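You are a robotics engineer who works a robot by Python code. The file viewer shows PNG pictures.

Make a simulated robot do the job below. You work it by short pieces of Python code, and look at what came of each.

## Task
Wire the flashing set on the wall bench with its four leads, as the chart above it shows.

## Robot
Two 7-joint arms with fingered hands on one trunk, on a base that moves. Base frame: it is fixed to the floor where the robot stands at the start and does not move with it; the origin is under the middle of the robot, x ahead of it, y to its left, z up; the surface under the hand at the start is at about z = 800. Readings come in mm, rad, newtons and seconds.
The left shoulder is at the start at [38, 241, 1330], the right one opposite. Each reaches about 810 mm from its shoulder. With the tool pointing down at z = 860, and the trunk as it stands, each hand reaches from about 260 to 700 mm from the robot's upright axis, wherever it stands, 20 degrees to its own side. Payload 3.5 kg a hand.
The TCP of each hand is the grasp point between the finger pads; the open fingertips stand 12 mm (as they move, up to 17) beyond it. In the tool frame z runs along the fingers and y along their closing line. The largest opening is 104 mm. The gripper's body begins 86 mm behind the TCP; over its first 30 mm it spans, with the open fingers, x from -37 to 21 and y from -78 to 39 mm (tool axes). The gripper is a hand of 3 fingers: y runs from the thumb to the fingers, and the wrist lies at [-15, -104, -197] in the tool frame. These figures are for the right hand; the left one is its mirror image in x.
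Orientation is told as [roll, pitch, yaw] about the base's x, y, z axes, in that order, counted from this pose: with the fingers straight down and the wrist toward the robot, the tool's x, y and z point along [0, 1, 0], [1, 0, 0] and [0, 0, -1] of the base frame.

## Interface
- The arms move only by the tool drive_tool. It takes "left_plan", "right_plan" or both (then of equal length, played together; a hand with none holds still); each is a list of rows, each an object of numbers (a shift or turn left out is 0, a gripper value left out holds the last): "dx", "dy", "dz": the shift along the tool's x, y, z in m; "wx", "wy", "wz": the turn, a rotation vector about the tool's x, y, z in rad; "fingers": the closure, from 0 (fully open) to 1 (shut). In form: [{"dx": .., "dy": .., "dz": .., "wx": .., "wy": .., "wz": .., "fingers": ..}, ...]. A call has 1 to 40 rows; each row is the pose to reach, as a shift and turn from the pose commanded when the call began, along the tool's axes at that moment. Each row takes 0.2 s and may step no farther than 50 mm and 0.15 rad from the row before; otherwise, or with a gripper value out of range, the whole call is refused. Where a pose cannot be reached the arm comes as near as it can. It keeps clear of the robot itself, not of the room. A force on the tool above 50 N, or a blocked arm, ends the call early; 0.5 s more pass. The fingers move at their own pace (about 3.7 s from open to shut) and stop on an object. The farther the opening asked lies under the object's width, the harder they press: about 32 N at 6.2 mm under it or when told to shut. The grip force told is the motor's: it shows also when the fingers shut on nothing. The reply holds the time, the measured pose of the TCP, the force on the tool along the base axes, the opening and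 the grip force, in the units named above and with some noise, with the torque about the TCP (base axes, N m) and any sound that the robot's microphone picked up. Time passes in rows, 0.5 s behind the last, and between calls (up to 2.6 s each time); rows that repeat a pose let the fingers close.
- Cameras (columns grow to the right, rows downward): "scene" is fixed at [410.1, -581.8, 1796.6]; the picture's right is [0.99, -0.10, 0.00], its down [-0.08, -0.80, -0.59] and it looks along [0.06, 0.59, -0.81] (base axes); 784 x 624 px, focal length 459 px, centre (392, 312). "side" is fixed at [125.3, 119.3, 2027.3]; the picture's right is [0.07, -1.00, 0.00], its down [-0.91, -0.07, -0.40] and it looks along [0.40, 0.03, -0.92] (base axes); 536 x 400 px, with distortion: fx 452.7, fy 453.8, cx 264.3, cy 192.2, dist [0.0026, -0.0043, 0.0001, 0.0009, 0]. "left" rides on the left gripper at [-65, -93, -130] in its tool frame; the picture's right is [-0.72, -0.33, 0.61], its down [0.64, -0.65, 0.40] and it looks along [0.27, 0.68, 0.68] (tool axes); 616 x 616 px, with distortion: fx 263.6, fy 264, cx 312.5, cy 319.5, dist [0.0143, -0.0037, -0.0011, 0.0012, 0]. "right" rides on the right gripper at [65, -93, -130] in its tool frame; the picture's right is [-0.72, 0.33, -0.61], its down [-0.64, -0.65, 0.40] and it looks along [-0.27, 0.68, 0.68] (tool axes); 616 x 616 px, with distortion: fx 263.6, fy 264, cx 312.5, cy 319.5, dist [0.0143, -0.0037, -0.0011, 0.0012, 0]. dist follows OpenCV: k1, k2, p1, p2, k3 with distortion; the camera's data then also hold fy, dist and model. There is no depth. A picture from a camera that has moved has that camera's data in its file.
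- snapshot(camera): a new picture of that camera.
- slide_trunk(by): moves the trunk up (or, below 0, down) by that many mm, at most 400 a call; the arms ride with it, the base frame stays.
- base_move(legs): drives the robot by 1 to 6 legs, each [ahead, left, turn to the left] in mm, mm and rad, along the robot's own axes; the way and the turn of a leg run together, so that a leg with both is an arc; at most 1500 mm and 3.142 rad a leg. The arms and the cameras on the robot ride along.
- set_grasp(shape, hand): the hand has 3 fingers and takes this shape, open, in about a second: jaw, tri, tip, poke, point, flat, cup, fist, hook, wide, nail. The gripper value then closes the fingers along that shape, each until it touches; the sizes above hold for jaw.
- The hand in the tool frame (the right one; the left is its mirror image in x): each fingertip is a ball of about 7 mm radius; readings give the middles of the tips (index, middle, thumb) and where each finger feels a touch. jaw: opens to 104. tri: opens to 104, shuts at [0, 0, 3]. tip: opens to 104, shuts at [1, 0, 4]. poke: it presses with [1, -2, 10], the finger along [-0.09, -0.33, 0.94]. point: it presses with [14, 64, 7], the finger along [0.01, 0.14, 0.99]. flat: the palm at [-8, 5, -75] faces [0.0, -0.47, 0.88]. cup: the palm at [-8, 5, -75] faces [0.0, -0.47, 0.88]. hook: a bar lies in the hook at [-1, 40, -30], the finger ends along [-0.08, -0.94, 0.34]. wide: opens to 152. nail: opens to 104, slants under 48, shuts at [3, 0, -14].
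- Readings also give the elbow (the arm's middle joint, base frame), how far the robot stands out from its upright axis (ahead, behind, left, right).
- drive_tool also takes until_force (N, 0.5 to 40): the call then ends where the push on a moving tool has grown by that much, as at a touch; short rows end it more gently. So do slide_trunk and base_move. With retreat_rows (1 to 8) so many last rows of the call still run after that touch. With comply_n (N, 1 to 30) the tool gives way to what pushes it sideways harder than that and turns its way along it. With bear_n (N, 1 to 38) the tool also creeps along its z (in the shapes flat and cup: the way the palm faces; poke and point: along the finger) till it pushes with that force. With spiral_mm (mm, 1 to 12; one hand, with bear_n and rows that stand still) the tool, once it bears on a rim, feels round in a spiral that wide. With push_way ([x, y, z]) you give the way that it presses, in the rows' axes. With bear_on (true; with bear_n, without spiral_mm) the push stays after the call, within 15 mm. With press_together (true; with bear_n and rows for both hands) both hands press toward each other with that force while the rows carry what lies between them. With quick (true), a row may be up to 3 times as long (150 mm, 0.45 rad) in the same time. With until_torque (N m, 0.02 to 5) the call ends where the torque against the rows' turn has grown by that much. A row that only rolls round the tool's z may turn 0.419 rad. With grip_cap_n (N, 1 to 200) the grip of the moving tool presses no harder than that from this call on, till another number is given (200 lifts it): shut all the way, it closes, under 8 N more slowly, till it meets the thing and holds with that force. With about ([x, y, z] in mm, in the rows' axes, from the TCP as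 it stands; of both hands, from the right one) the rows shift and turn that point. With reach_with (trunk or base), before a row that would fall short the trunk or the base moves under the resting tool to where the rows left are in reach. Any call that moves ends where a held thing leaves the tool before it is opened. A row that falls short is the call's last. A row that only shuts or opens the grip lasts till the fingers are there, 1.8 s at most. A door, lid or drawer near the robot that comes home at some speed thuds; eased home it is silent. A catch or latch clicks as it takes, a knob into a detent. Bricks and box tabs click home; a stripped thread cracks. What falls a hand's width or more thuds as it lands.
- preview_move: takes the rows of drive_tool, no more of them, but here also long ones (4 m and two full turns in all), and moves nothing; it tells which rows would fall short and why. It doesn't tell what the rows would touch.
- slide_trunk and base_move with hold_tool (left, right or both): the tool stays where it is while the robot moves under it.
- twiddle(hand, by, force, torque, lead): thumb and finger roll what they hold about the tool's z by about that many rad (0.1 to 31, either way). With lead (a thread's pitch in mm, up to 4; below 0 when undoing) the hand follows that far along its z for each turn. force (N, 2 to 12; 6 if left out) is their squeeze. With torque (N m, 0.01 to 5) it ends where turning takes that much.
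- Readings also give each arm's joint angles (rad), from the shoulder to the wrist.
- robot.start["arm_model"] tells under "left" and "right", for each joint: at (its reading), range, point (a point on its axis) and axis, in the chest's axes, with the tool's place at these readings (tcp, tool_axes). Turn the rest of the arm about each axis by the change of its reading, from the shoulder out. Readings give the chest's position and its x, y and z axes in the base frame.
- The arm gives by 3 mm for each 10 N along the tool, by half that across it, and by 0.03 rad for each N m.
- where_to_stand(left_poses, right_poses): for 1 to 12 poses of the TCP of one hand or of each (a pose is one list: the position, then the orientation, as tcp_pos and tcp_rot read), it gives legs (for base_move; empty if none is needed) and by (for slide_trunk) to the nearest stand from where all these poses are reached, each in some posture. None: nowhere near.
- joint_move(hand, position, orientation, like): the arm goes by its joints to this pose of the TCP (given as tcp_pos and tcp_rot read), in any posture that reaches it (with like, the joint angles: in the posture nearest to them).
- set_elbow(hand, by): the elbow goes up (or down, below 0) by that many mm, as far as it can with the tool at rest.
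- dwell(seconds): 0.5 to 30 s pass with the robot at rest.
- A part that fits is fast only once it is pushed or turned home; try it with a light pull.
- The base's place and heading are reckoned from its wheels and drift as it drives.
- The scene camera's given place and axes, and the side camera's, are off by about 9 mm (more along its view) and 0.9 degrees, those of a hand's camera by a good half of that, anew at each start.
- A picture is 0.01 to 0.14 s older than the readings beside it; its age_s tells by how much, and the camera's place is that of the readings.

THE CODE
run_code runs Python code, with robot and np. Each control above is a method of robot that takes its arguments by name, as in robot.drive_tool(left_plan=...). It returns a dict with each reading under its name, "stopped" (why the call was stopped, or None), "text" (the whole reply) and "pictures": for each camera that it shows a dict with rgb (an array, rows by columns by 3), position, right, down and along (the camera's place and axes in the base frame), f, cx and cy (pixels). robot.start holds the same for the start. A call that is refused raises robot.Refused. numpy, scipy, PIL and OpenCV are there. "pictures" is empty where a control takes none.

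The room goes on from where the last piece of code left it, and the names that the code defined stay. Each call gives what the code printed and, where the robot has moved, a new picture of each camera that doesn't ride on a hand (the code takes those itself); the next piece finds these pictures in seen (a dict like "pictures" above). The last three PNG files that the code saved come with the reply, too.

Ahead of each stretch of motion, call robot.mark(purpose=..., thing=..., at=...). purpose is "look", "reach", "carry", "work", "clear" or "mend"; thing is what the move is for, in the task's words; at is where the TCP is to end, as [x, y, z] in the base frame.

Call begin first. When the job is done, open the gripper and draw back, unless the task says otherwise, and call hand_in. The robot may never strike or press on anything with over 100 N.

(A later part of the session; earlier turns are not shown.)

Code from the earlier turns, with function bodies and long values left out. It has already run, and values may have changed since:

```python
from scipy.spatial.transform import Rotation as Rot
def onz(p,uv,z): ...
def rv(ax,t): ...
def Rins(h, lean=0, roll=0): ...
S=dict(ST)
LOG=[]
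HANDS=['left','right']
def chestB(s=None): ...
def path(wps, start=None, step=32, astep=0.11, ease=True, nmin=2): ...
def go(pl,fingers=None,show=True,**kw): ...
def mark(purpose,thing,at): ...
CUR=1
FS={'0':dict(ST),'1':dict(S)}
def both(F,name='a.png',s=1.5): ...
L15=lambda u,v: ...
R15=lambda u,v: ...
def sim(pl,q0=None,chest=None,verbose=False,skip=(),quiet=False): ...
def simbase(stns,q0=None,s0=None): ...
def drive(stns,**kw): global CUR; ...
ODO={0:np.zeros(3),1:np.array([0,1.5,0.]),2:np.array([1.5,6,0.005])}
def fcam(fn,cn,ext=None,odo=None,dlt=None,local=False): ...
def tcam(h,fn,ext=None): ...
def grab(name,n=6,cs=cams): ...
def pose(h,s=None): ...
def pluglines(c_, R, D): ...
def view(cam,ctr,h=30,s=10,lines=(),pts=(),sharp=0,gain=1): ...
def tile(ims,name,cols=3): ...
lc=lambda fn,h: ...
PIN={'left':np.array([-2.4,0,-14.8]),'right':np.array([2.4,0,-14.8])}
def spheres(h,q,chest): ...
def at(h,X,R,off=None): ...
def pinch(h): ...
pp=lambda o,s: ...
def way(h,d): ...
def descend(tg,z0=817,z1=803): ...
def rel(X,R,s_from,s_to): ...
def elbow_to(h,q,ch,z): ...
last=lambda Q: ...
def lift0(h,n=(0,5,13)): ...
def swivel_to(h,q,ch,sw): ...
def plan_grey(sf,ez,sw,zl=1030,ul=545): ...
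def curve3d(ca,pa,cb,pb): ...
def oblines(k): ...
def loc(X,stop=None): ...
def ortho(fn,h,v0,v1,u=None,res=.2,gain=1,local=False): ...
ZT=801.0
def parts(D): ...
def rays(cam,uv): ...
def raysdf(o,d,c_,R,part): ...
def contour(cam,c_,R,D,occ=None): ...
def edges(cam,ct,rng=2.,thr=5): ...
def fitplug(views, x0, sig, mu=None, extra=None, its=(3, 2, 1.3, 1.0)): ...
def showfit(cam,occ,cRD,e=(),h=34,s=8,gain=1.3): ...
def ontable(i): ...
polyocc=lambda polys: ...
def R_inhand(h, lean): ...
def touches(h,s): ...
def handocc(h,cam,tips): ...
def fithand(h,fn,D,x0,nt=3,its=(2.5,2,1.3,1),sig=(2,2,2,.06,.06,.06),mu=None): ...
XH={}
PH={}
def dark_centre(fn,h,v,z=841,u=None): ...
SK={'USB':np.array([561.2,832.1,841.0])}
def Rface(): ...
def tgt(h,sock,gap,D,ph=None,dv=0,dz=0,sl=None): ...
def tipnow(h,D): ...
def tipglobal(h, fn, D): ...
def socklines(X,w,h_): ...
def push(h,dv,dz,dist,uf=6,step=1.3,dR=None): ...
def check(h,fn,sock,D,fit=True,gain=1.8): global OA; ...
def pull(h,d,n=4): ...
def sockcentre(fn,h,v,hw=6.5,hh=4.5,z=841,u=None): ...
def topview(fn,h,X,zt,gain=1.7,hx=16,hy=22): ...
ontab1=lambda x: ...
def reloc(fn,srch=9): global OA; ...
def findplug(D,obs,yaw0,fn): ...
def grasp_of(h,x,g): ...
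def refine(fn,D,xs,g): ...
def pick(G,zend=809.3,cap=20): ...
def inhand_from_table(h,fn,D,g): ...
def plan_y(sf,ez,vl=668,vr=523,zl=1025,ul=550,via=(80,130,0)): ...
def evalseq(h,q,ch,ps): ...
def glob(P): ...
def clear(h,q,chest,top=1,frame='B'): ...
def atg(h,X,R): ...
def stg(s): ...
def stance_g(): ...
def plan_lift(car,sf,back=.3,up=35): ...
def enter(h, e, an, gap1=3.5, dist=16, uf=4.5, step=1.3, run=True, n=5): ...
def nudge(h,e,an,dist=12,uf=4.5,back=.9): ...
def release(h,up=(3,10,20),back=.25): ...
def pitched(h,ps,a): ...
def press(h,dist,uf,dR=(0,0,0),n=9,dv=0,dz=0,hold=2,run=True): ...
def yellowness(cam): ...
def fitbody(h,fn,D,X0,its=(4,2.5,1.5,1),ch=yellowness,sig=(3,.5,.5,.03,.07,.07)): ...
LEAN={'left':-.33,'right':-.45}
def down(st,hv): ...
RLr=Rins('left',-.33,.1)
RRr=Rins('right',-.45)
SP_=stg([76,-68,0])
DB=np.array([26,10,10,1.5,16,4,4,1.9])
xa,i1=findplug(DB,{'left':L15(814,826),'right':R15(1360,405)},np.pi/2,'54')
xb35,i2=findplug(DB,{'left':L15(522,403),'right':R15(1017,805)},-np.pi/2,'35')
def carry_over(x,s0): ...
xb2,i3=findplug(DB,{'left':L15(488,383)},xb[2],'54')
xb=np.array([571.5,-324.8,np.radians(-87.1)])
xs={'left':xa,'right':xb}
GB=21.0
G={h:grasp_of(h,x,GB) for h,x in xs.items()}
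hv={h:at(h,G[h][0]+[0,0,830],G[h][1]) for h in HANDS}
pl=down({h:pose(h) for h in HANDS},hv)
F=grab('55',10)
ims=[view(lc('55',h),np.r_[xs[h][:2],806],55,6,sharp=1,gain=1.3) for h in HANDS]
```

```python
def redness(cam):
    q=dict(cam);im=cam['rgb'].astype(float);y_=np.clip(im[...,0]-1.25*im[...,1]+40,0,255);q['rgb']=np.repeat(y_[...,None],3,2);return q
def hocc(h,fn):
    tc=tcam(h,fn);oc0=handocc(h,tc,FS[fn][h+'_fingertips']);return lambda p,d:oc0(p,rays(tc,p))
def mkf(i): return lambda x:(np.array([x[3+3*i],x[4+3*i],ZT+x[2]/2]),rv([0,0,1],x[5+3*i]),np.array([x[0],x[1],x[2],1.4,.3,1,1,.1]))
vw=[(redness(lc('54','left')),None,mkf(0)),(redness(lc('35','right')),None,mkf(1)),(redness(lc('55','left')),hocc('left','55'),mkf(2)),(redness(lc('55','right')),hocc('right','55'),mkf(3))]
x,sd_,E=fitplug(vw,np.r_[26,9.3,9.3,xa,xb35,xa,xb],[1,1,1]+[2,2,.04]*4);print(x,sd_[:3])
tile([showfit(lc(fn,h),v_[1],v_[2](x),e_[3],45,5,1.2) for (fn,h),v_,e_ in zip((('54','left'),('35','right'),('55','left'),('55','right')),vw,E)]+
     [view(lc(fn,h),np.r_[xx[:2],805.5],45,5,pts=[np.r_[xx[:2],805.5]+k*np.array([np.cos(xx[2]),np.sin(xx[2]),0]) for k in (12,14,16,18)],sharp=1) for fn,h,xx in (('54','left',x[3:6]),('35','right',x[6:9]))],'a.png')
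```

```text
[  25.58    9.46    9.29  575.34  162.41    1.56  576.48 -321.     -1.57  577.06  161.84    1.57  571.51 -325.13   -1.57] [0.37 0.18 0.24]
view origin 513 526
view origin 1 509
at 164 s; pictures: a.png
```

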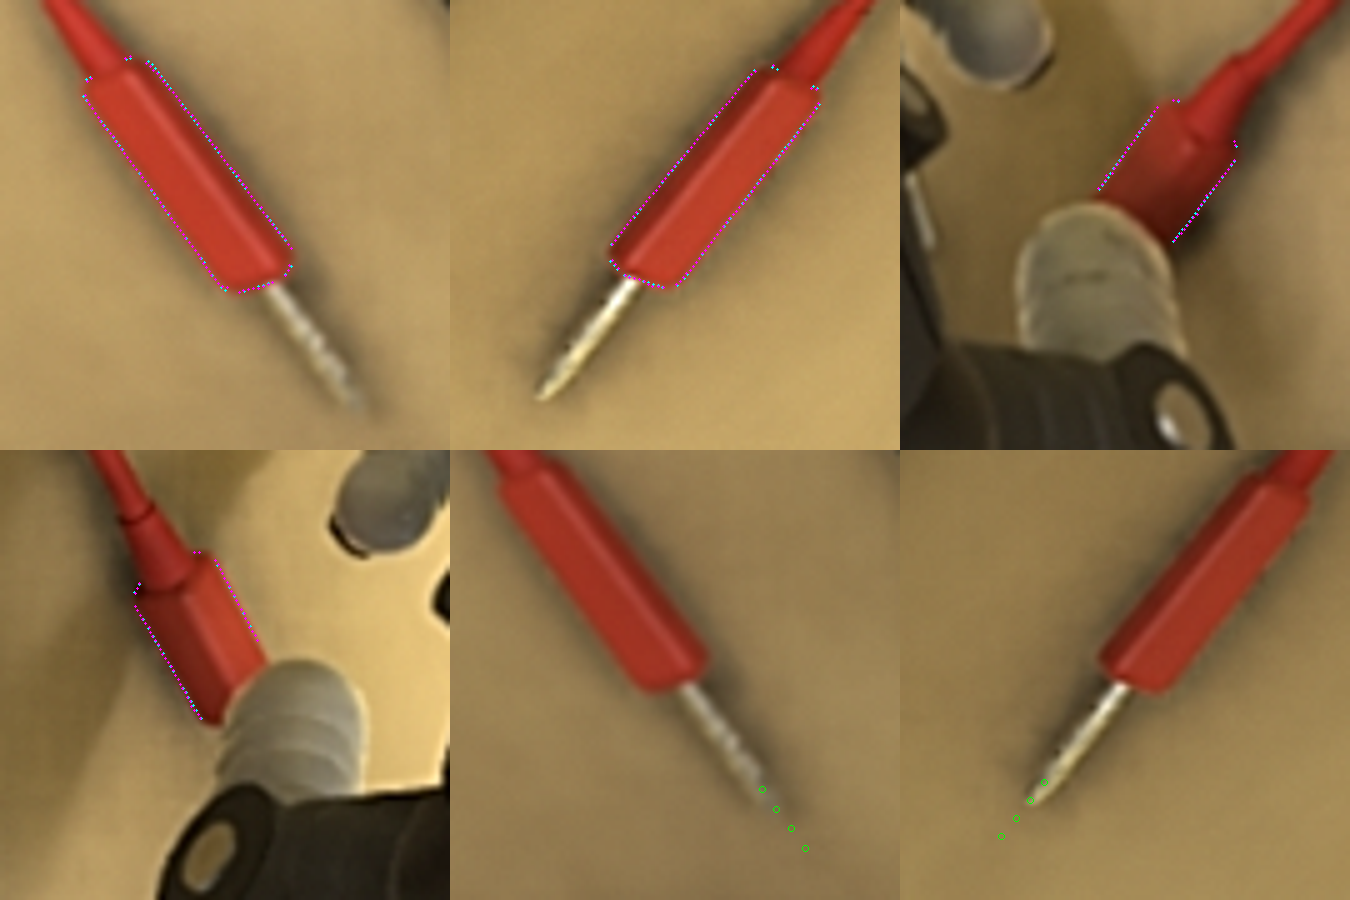

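```python
DB=np.array([25.7,9.4,9.4,1.4,14,3.7,3.7,1.8]);DCUR=DB
xs={'left':x[9:12].copy(),'right':x[12:15].copy()}
G={h:grasp_of(h,xs[h],GB) for h in HANDS};G={h:(G[h][0]+[1,0,0],G[h][1]) for h in HANDS}
pick(G,809.0,22)
def inhand_from_table(h,x,D):
    T,R=pose(h);c_=(np.array([x[0],x[1],ZT+D[2]/2])-T)@R;return np.r_[c_,0,0,0]
def fith(h,fn,D,x0,ch,nt=2,sig=(1.5,1.5,.6,.02,.03,.07),its=(3,2,1.3,1),mu=None):
    # body only, in a colour channel
    cam=tcam(h,fn);ss=[s for s in LOG if s['time']<=FS[fn]['time']][-nt:]
    tips=np.mean([s[h+'_fingertips'] for s in ss],0);tc=[touches(h,s) for s in ss];tc=[t for t in tc if t and t[0] and t[2]]
    ymid=np.mean([(t[0][1]+t[2][1])/2 for t in tc]+[(tips[0][1]+tips[2][1])/2+.3]*2)
    Db_=np.array(D,float);Db_[4:]=[.3,1,1,.1];Rn=R_inhand(h,LEAN[h]);fun=lambda x:(x[:3],Rn@Rot.from_rotvec(x[3:]).as_matrix(),Db_)
    pm=np.array([(tips[0][0]+tips[2][0])/2,ymid,-11.5]);th=tips[2]
    pg=[(270,340),(281,366),(293,389),(345,387),(345,420),(270,420)] if h=='left' else [(360,330),(348,350),(338.5,385),(285,383),(285,420),(360,420)]
    pg=[(a_,b_-(3 if 380<b_<400 else 0)) for a_,b_ in pg]
    def occ(p,d):
        res=polyocc([pg])(p,d)
        for c_,r_ in [(th+[0,0,.5],9.3),(th+[0,-7,-2],9.3),(th+[0,-14,-5],9.3)]: res|=np.linalg.norm(np.cross(d,c_-cam['position']),axis=1)<r_
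        return res
    extra=lambda x:np.array([((pm-x[:3])@fun(x)[1][:,1])/.4])
    x,sd_,E=fitplug([(ch(cam),occ,fun)],x0,sig,mu=np.r_[x0[:3],0,0,0] if mu is None else mu,extra=extra,its=its)
    c_,R,_=fun(x);print(h,fn,'front',x[:3],'rpy',np.degrees(x[3:]),'+-',sd_[:3],np.degrees(sd_[3:]),'tip',c_+R[:,0]*D[4],'ymid',round(ymid,2),len(E[0][3]))
    return x,(c_,R),showfit(cam,occ,(c_,R,D),E[0][3])
F=grab('56',10);ims=[];X0={}
for h in HANDS:
    X0[h]=inhand_from_table(h,xs[h],DB);print(X0[h])
    XH[h],PH[h],im=fith(h,'56',DB,X0[h],redness,nt=1,sig=(1.5,1.5,1.5,.03,.05,.07));ims.append(im)
tile(ims,'a.png')
```

```text
None {'left': array([ -0.84,  -1.95, 810.67]), 'right': array([  0.02,  -0.02, 808.7 ])} {'left': None, 'right': [[6.4, 14.8, -6.6], None, None]}
t 166.6 stopped None stance [ 68.06 -70.25  -0.02] chest z 1329.3
  | left_mean force: [-0.14, -0.07, 0.23]
  | left_touch: [[-2.8, 3.0, -11.7], -, [-3.1, -6.2, -13.8]]
  | right_mean force: [0.36, 0.07, 0.7]
  | right_touch: [[1.3, 3.7, -11.8], -, [1.1, -6.7, -13.2]]
  | left joints allow a turn about the tool's z of: [0.873, -1.047]
  | right joints allow a turn about the tool's z of: [0.873, -0.873]
  | stops so far: 1
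left pos [578.87 147.8  796.61] rpy [0.329, -0.007, -0.001] F [ 0.61 -0.    0.  ] M [ 0.03  0.01 -0.01] w 5.2 grip 21.7
   q [ 0.91  0.47 -1.64  1.25  0.19 -1.05  1.31] elbow [ 321.  274. 1141.] tips [[-4.0, 8.6, -12.6], [9.0, -3.3, -47.4], [-2.3, -12.9, -14.7]]
right pos [ 572.55 -311.96  797.21] rpy [-0.449, 0.0, -0.002] F [ 0.94 -0.15  1.1 ] M [ 0.04 -0.01  0.02] w 6.7 grip 13.5
   q [ 0.9   0.42 -1.63  1.2   0.14 -1.12  1.22] elbow [ 312. -413. 1139.] tips [[3.9, 7.3, -14.5], [-7.7, -3.8, -48.0], [3.6, -13.3, -15.2]]
{'left': array([  0.67,  -0.03, 809.78]), 'right': array([ -0.1 ,   0.52, 808.82])}
[16.23 -1.78 -4.22  0.    0.    0.  ]
left 56 front [16.17 -1.88 -3.81] rpy [0.11 0.34 0.28] +- [0.34 0.5  0.56] [1.6  1.19 1.29] tip [29.39 -1.95  0.81] ymid -1.77 46
[-15.69  -0.96  -2.74   0.     0.     0.  ]
right 56 front [-15.93  -1.32  -2.29] rpy [-0.15  0.23  2.6 ] +- [0.34 0.56 0.54] [1.61 0.99 1.32] tip [-28.5   -0.69   3.85] ymid -2.3 34
at 167 s; pictures: scene, side, a.png
```

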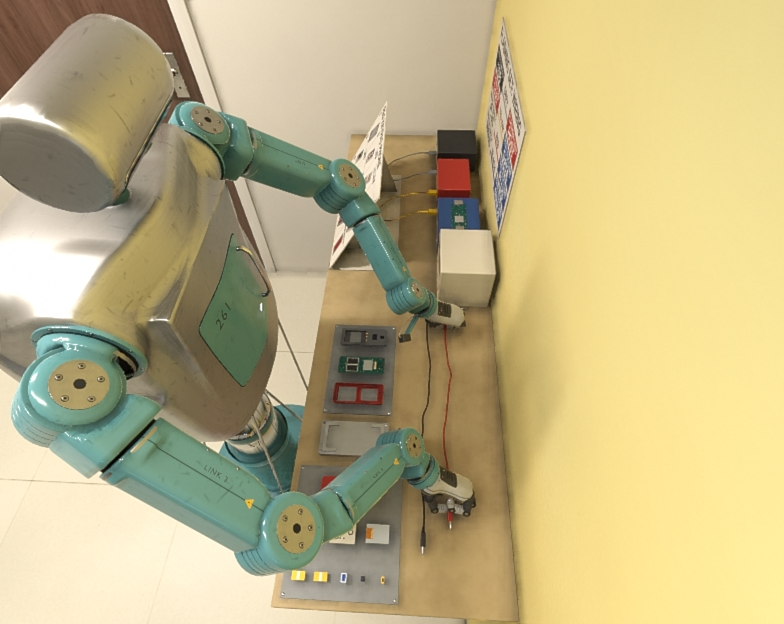

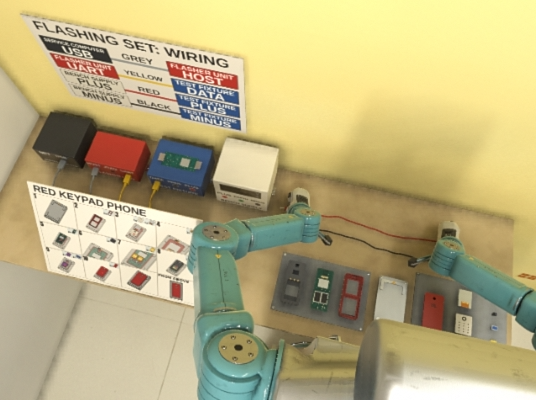

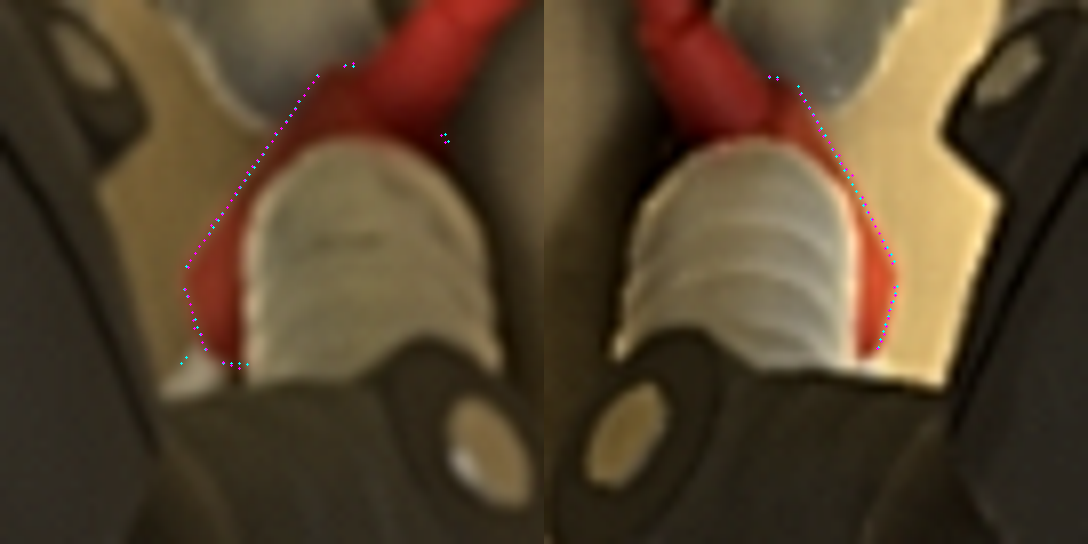

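```python
SF=np.array([87,385,0.])
car={'left':at('left',[565,438,1010],RLr),'right':at('right',[565,293,1010],RRr)}
pl=plan_lift(car,SF,back=0);q=last(sim(pl));simbase([stg(SF)],q)
mark('carry','red lead',pl['left'][-1][0])
go(pl)
F=grab('57',10);reloc('57',4);ims=[]
for h in HANDS:
    x_,p_,im=fith(h,'57',DB,XH[h],redness,nt=1);ims.append(im)
tile(ims,'b.png');both(F)
```

```text
span [407, 407, 401, 387, 369, 351, 334, 317, 300, 284, 269, 253, 238, 223, 208, 194, 179, 164, 154, 150]
left 20 rows, unreached 0 margin (0.63, 3, 18) dq 0.17 end q [ 1.57  0.51 -1.93  1.67  1.41 -0.57 -0.46] elbow [ 386.  291. 1304.] [(6.5, 'table', 'ttip', 0), (54.1, 'psu', 'mid', 0), (55.7, 'card', 'fore', 3), (70.2, 'wall', 'fing', 0)]
right 20 rows, unreached 0 margin (0.41, 3, 19) dq 0.15 end q [ 1.68  0.64 -2.16  1.79  1.21 -0.27 -0.33] elbow [ 353. -476. 1329.] [(5.6, 'table', 'ttip', 0), (67.6, 'wall', 'fing', 1), (344.7, 'psu', 'fing', 19), (471.5, 'card', 'fing', 19)]
arm-arm 49
base path {'left': (53.5, 'card', 'cam', 0, np.float64(0.58)), 'right': (60.9, 'psu', 'tip', 0, np.float64(0.83))}
t 171.6 stopped None stance [ 68.06 -70.25  -0.02] chest z 1329.2
  | left_touch: [[-0.1, 3.5, -8.8], -, [0.1, -6.4, -10.1]]
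  | right_touch: [[0.6, 3.2, -11.2], -, [0.7, -7.2, -12.3]]
  | left joints allow a turn about the tool's z of: [2.618, 0.0]
  | right joints allow a turn about the tool's z of: [2.967, 0.0]
  | stops so far: 1
left pos [555.07 -25.17 995.4 ] rpy [0.326, 0.102, -1.589] F [-0.08  0.49 -1.2 ] M [ 0.   -0.03 -0.04] w 3.8 grip 22.6
   q [ 1.56  0.51 -1.93  1.65  1.42 -0.57 -0.48] elbow [ 386.  289. 1303.] tips [[-3.4, 8.1, -12.8], [7.6, -1.2, -59.0], [-2.3, -12.9, -14.7]]
right pos [ 553.37 -170.3   997.36] rpy [-0.447, -0.0, 1.55] F [ 0.49 -0.53  1.  ] M [-0.04 -0.02  0.  ] w 6.4 grip 9.8
   q [ 1.72  0.61 -2.22  1.78  1.19 -0.23 -0.26] elbow [ 356. -472. 1341.] tips [[3.2, 8.2, -14.2], [-7.0, -1.8, -58.9], [3.8, -13.3, -16.1]]
odo [ 6.01 12.63 19.23] {'left': 3, 'right': 3}
left 57 front [16.53 -1.4  -3.66] rpy [ 0.22 -0.05 -1.58] +- [0.26 0.36 0.38] [1.1  0.83 0.95] tip [29.77 -1.02  0.86] ymid -1.88 47
right 57 front [-16.15  -2.45  -2.16] rpy [-0.14 -0.35 -0.68] +- [0.28 0.45 0.4 ] [1.12 0.81 1.19] tip [-28.79  -2.61   3.85] ymid -2.17 37
at 172 s; pictures: scene, side, b.png, a.png
```

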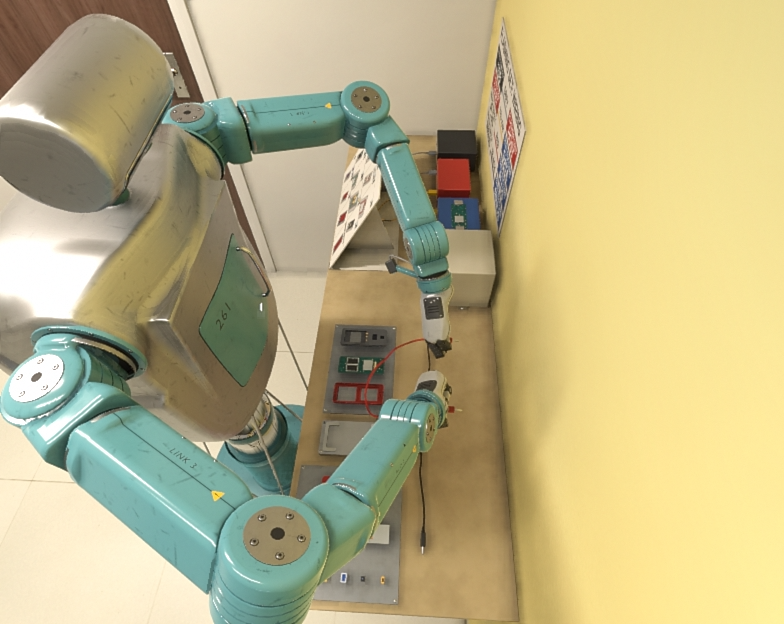

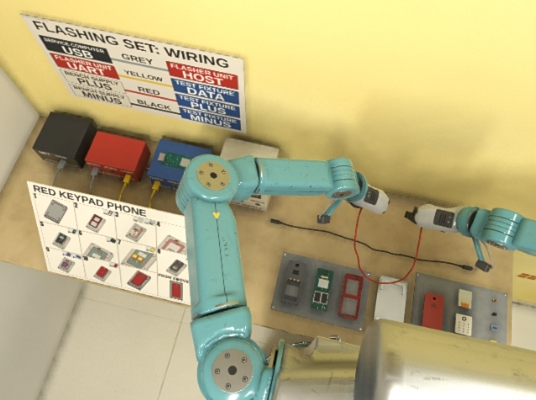

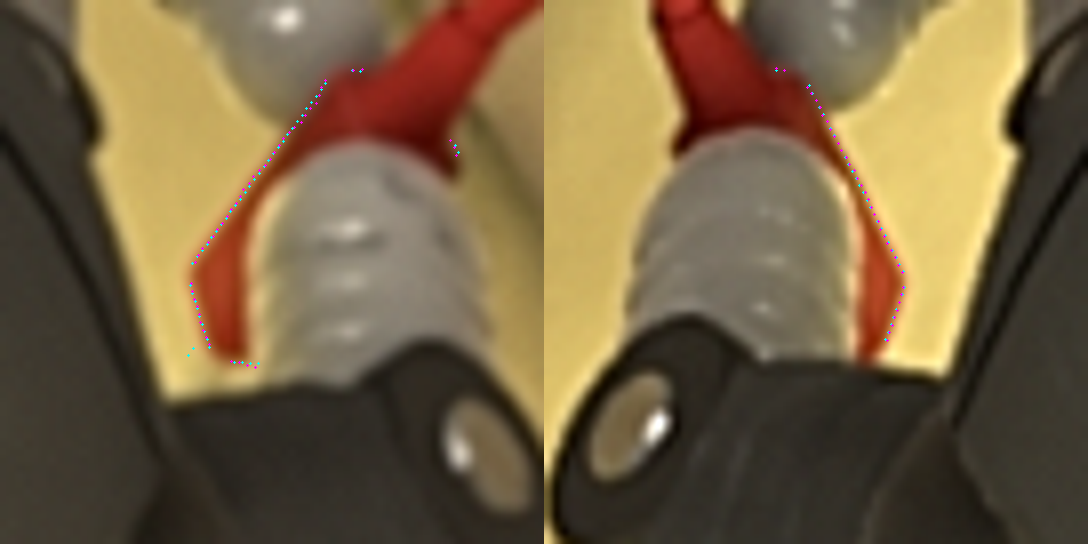

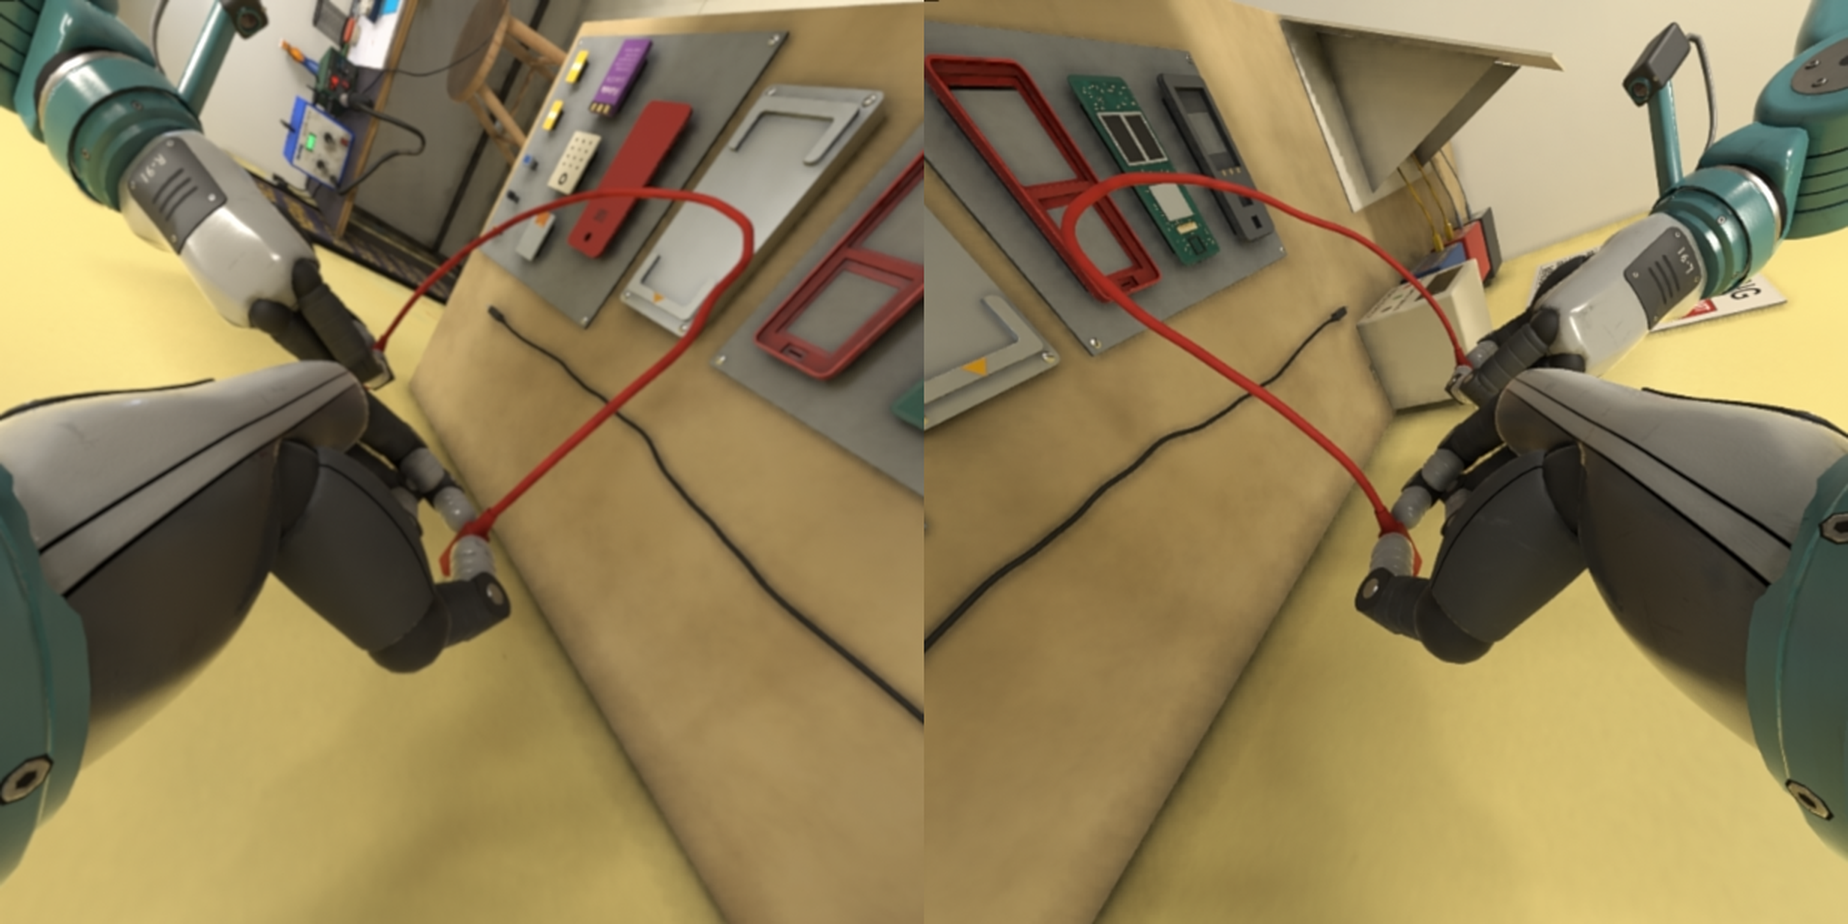

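```python
drive([stg(SF)])
F=grab('58',10);reloc('58',16);reloc('58',4);print(stance_g());both(F)
ims=[]
for h in HANDS:
    XH[h],PH[h],im=fith(h,'58',DB,XH[h],redness,nt=2);ims.append(im)
tile(ims,'b.png')
```

```text
t 174.4 stopped None stance [ 81.17 390.73  -0.02] chest z 1329.2
  | left_touch: [[-1.1, 1.8, -8.7], -, [-1.1, -7.8, -10.2]]
  | right_touch: [[1.4, 2.5, -10.7], -, [1.7, -7.0, -12.0]]
  | stops so far: 1
left pos [569.49 435.28 995.92] rpy [0.326, 0.102, -1.587] F [ 0.35  0.36 -0.2 ] M [ 0.05 -0.03  0.  ] w 3.2 grip 22.3
   q [ 1.56  0.51 -1.93  1.65  1.42 -0.57 -0.48] elbow [ 401.  749. 1302.] tips [[-5.1, 7.3, -12.6], [7.6, -1.2, -59.0], [-3.3, -12.5, -15.1]]
right pos [566.89 289.74 997.24] rpy [-0.446, -0.002, 1.55] F [ 0.51 -0.63 -1.1 ] M [ 0.03 -0.01  0.01] w 6.4 grip 10.4
   q [ 1.72  0.62 -2.22  1.78  1.19 -0.23 -0.26] elbow [ 371.   -7. 1341.] tips [[3.2, 8.2, -14.2], [-7.0, -1.8, -58.9], [3.8, -13.3, -16.1]]
odo [ 7.69  3.82 22.66] {'left': 15, 'right': 20}
odo [ 7.69  3.82 22.67] {'left': 15, 'right': 20}
[ 84.65 385.     0.01]
left 58 front [15.59 -1.01 -3.65] rpy [ 0.31 -0.1  -3.56] +- [0.28 0.37 0.39] [1.11 0.88 0.96] tip [28.82 -0.14  0.86] ymid -2.21 46
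right 58 front [-16.2   -2.39  -2.14] rpy [-0.11 -0.09 -0.46] +- [0.28 0.46 0.39] [1.12 0.8  1.22] tip [-28.82  -2.5    3.93] ymid -2.19 36
at 174 s; pictures: scene, side, a.png, b.png
```

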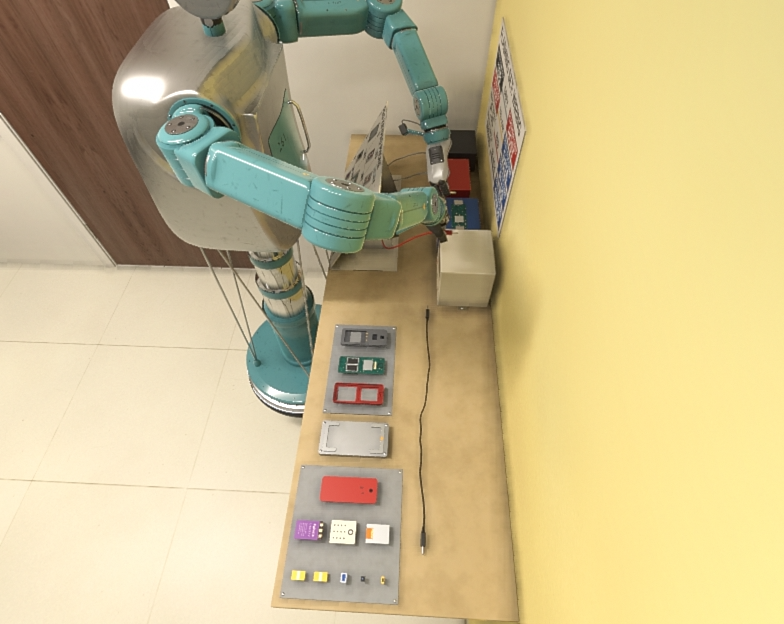

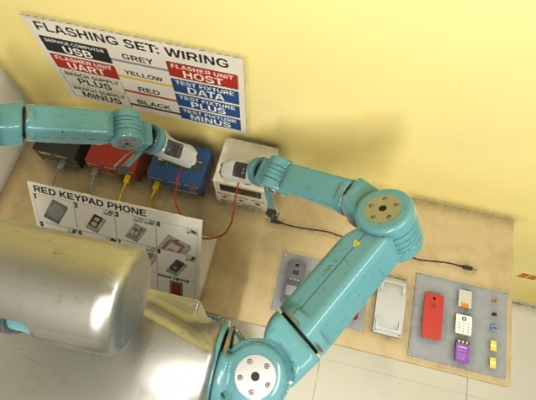

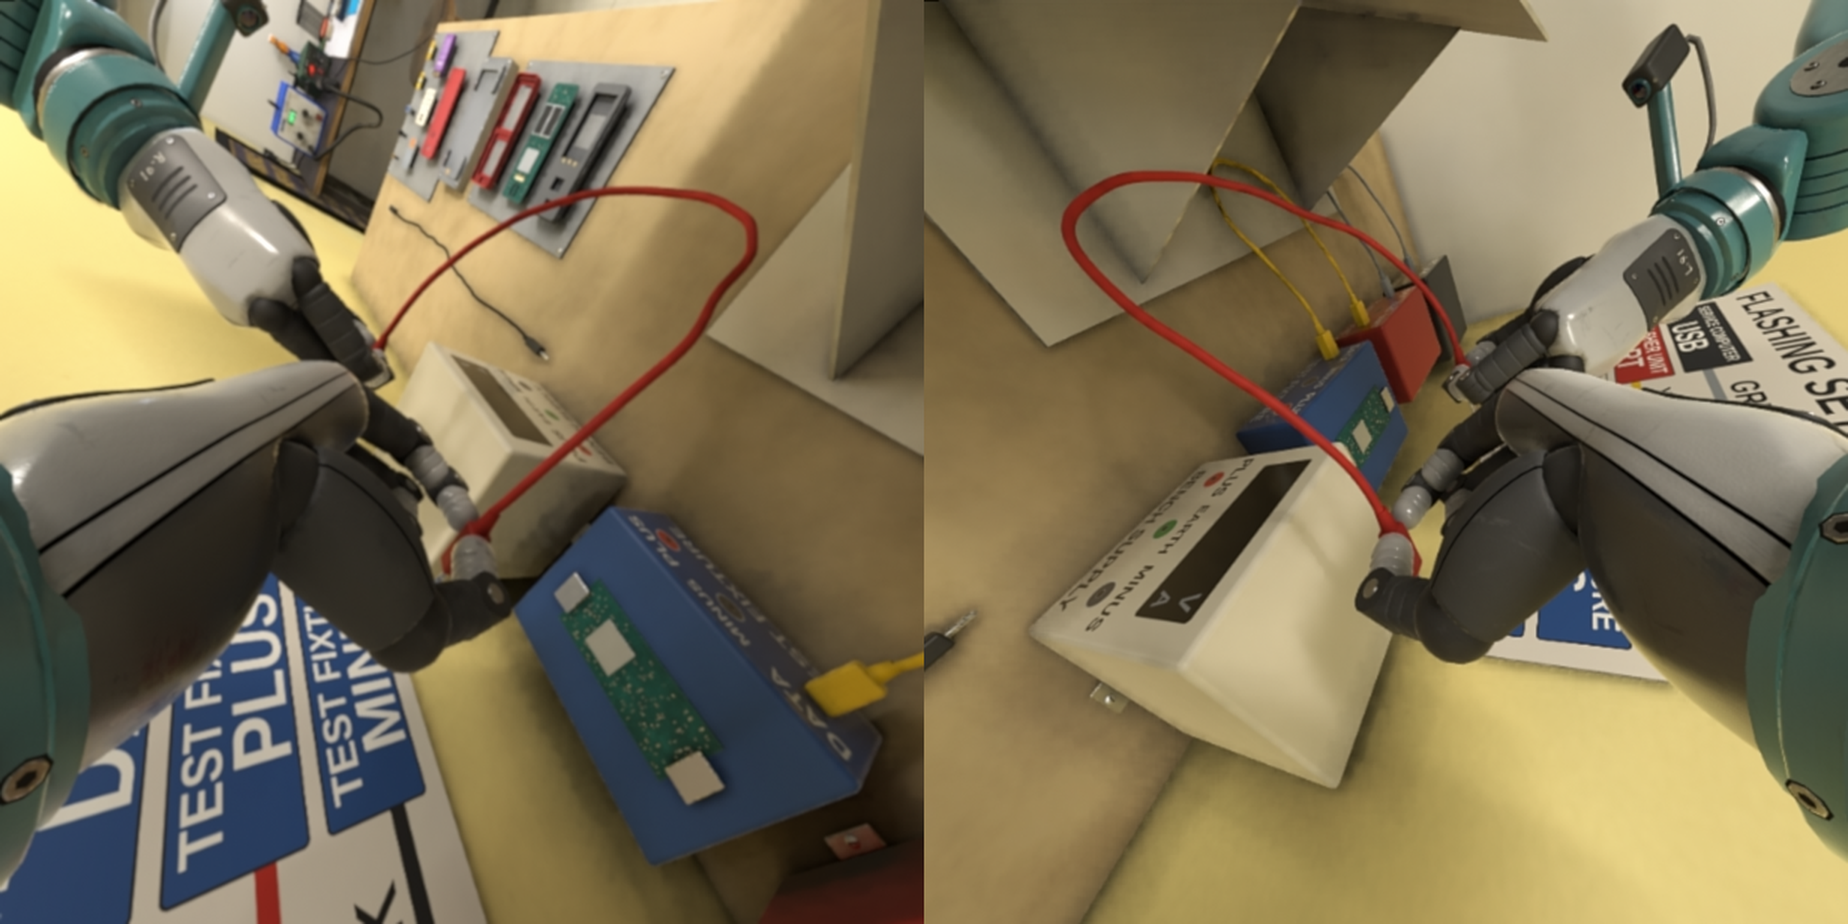

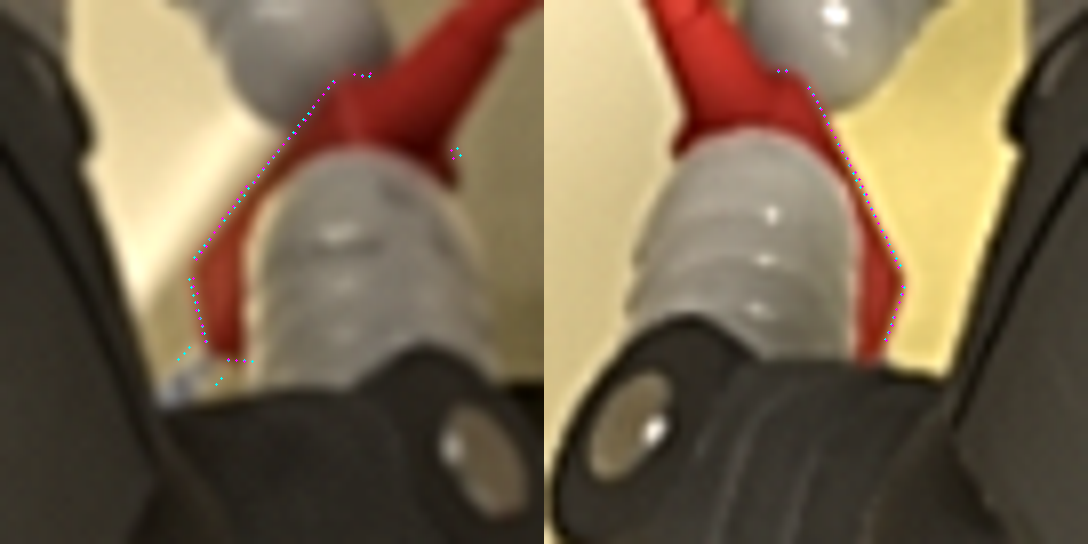

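```python
def tgt(h,sock,gap,D,ph=None,dv=0,dz=0,sl=None,roll=0,pitch=0):
    c_,Rp=ph or PH[h];R=Rface()@rv([0,1,0],pitch)@rv([1,0,0],roll)@Rp.T;tip=c_+Rp[:,0]*D[4]
    return ((loc(SK[sock]) if sl is None else sl)+Rface()@[-gap,dv,dz]-R@tip,R)
def tips_along(h,ps): return [(glob(p+R@(PH[h][0]+PH[h][1][:,0]*DCUR[4]))[[0,2]]).round().astype(int).tolist() for p,R in ps]
for roll in (.1,.2,.3):
    pre=tgt('left','FP',4,DB,roll=roll);print(roll,glob(pre[0]+pre[1]@PIN['left']))
    Ru=Rins('left',-.25,roll)
    pl=path({'left':[atg('left',[555,436,965],Ru),atg('left',[527,436,905],Ru),atg('left',[520,438,872],Ru),pre],
         'right':[atg('right',[521,285,978],RRr),atg('right',[514,285,915],RRr),atg('right',[515,292,878],RRr),atg('right',[517,300,848],RRr)]},step=20)
    Q=sim(pl)
for h in HANDS: print(tips_along(h,pl[h]))
```

```text
0.1 [523.18 439.1  845.02]
left 12 rows, unreached 0 margin (0.55, 3, 8) dq 0.16 end q [ 1.16  0.43 -1.93  1.45  0.89 -0.39 -0.2 ] elbow [ 375.  727. 1192.] [(-1.5, 'card', 'fore', 11), (22.2, 'blue', 'mid2', 11), (27.6, 'psu', 'fing', 4), (37.0, 'table', 'tip', 11)]
right 12 rows, unreached 0 margin (0.4, 3, 0) dq 0.11 end q [ 1.11  0.59 -1.93  1.55  0.57 -0.23 -0.08] elbow [ 338.   -2. 1190.] [(31.7, 'psu', 'mid', 11), (40.9, 'table', 'ttip', 11), (79.6, 'blue', 'fing', 11), (91.0, 'card', 'palm', 3)]
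arm-arm 44
0.2 [523.18 438.66 844.72]
left 12 rows, unreached 0 margin (0.52, 3, 8) dq 0.15 end q [ 1.21  0.37 -2.    1.45  0.85 -0.48 -0.12] elbow [ 386.  711. 1202.] [(5.7, 'card', 'fore', 11), (22.2, 'blue', 'mid2', 11), (24.9, 'psu', 'fing', 4), (35.9, 'table', 'tip', 11)]
right 12 rows, unreached 0 margin (0.4, 3, 0) dq 0.11 end q [ 1.11  0.59 -1.93  1.55  0.57 -0.23 -0.08] elbow [ 338.   -2. 1190.] [(31.7, 'psu', 'mid', 11), (40.9, 'table', 'ttip', 11), (79.6, 'blue', 'fing', 11), (91.0, 'card', 'palm', 3)]
arm-arm 43
0.3 [523.18 438.26 844.38]
left 12 rows, unreached 0 margin (0.49, 3, 8) dq 0.13 end q [ 1.26  0.3  -2.06  1.44  0.87 -0.57 -0.07] elbow [ 395.  691. 1212.] [(5.1, 'card', 'cam', 6), (22.2, 'blue', 'mid2', 11), (22.7, 'psu', 'fing', 4), (33.4, 'table', 'dip', 11)]
right 12 rows, unreached 0 margin (0.4, 3, 0) dq 0.11 end q [ 1.11  0.59 -1.93  1.55  0.57 -0.23 -0.08] elbow [ 338.   -2. 1190.] [(31.7, 'psu', 'mid', 11), (40.9, 'table', 'ttip', 11), (79.6, 'blue', 'fing', 11), (91.0, 'card', 'palm', 3)]
arm-arm 42
[[599, 999], [597, 987], [593, 971], [588, 955], [580, 938], [571, 921], [563, 903], [558, 887], [554, 870], [555, 855], [556, 845], [558, 840]]
[[593, 1003], [579, 996], [563, 985], [557, 972], [553, 956], [551, 937], [550, 918], [550, 899], [551, 881], [552, 863], [553, 850], [553, 845]]
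at 174 s; pictures: none, as the robot has not moved
```

```python
def tgt(h,sock,gap,D,ph=None,dv=0,dz=0,sl=None,roll=0,pitch=0,yaw=0):
    c_,Rp=ph or PH[h];R=Rface()@rv([0,0,1],yaw)@rv([0,1,0],pitch)@rv([1,0,0],roll)@Rp.T;tip=c_+Rp[:,0]*D[4]
    return ((loc(SK[sock]) if sl is None else sl)+Rface()@[-gap,dv,dz]-R@tip,R)
pre=tgt('left','FP',3.5,DB,roll=.2,pitch=.02,yaw=-.03,dz=.5);Ru=Rins('left',-.2,.2)
pl=path({'left':[atg('left',[555,436,965],Ru),atg('left',[528,436,905],Ru),atg('left',[521,438,872],Rins('left',-.24,.2)),pre],
     'right':[atg('right',[521,285,978],RRr),atg('right',[514,285,915],RRr),atg('right',[515,292,878],RRr),atg('right',[517,300,846],RRr)]},step=19)
pl={h:pl[h]+pl[h][-1:] for h in HANDS};Q=sim(pl);print(tips_along('left',pl['left']))
mark('carry','red lead plug to fixture PLUS',pre[0])
go(pl)
print({h:clear(h,S[h+'_joint angles'],chestB(),2) for h in HANDS})
F=grab('59',14);reloc('59',3);both(F)
XH['left'],PH['left'],im=fith('left','59',DB,XH['left'],redness,nt=2)
tp,an=tipglobal('left','59',DB);print(tp-SK['FP'],an)
tile([im,view(fcam('59','right'),SK['FP']+[-8,0,0],17,16,sharp=1,gain=2),view(fcam('59','right'),SK['FP']+[-8,0,0],17,16,pts=[tp,SK['FP']],sharp=1,gain=2)],'b.png')
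print(sockcentre('59','left',492,5,5,u=561.7))
```

```text
left 14 rows, unreached 0 margin (0.51, 3, 9) dq 0.14 end q [ 1.24  0.36 -2.03  1.43  0.96 -0.45 -0.2 ] elbow [ 390.  708. 1209.] [(11.3, 'card', 'cam', 6), (22.1, 'blue', 'mid2', 12), (24.8, 'psu', 'fing', 5), (37.0, 'table', 'tip', 12)]
right 14 rows, unreached 0 margin (0.4, 3, 0) dq 0.11 end q [ 1.11  0.59 -1.93  1.55  0.57 -0.23 -0.08] elbow [ 338.   -1. 1188.] [(31.7, 'psu', 'mid', 12), (38.9, 'table', 'ttip', 12), (79.6, 'blue', 'fing', 12), (91.1, 'card', 'palm', 3)]
arm-arm 43
[[599, 999], [597, 988], [593, 973], [589, 957], [583, 942], [575, 926], [567, 910], [561, 894], [557, 880], [555, 865], [556, 853], [557, 844], [558, 841], [558, 841]]
t 178.1 stopped None stance [ 83.72 392.56  -0.02] chest z 1328.9
  | left_touch: [[-0.7, 2.4, -9.0], -, [-1.6, -7.4, -9.5]]
  | right_touch: [[1.3, 3.2, -11.0], -, [1.1, -7.7, -11.7]]
  | left joints allow a turn about the tool's z of: [0.0, -2.269]
  | right joints allow a turn about the tool's z of: [1.396, -0.349]
  | stops so far: 1
left pos [527.84 439.48 832.16] rpy [0.317, 0.197, -1.565] F [0.  0.  0.5] M [-0.01 -0.02  0.03] w 3.1 grip 22.0
   q [ 1.23  0.36 -2.01  1.42  0.98 -0.46 -0.24] elbow [ 388.  711. 1204.] tips [[-4.1, 7.1, -13.0], [7.6, -1.2, -59.0], [-3.4, -13.6, -15.1]]
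right pos [521.09 296.87 833.52] rpy [-0.446, -0.001, 1.551] F [ 0.54 -0.22 -0.7 ] M [ 0.    0.04 -0.02] w 6.4 grip 10.5
   q [ 1.12  0.59 -1.94  1.53  0.6  -0.21 -0.1 ] elbow [ 338.    2. 1187.] tips [[3.2, 8.2, -14.2], [-7.0, -1.8, -58.9], [3.8, -13.3, -16.1]]
{'left': [(11.1, 'card', 'fore'), (23.0, 'blue', 'mid2')], 'right': [(30.8, 'psu', 'mid'), (38.4, 'table', 'ttip')]}
odo [ 7.68  3.53 22.16] {'left': 4, 'right': 5}
left 59 front [15.85 -3.33 -3.6 ] rpy [-0.16  0.6   1.97] +- [0.3  0.43 0.44] [1.12 1.06 1.3 ] tip [29.04 -3.81  1.07] ymid -2.69 44
[-3.64  4.13  0.65] [11.11  1.3   3.69]
view origin 349 262
view origin 349 262
[561.7  492.2  840.75   0.88]
at 178 s; pictures: scene, side, a.png, b.png
```

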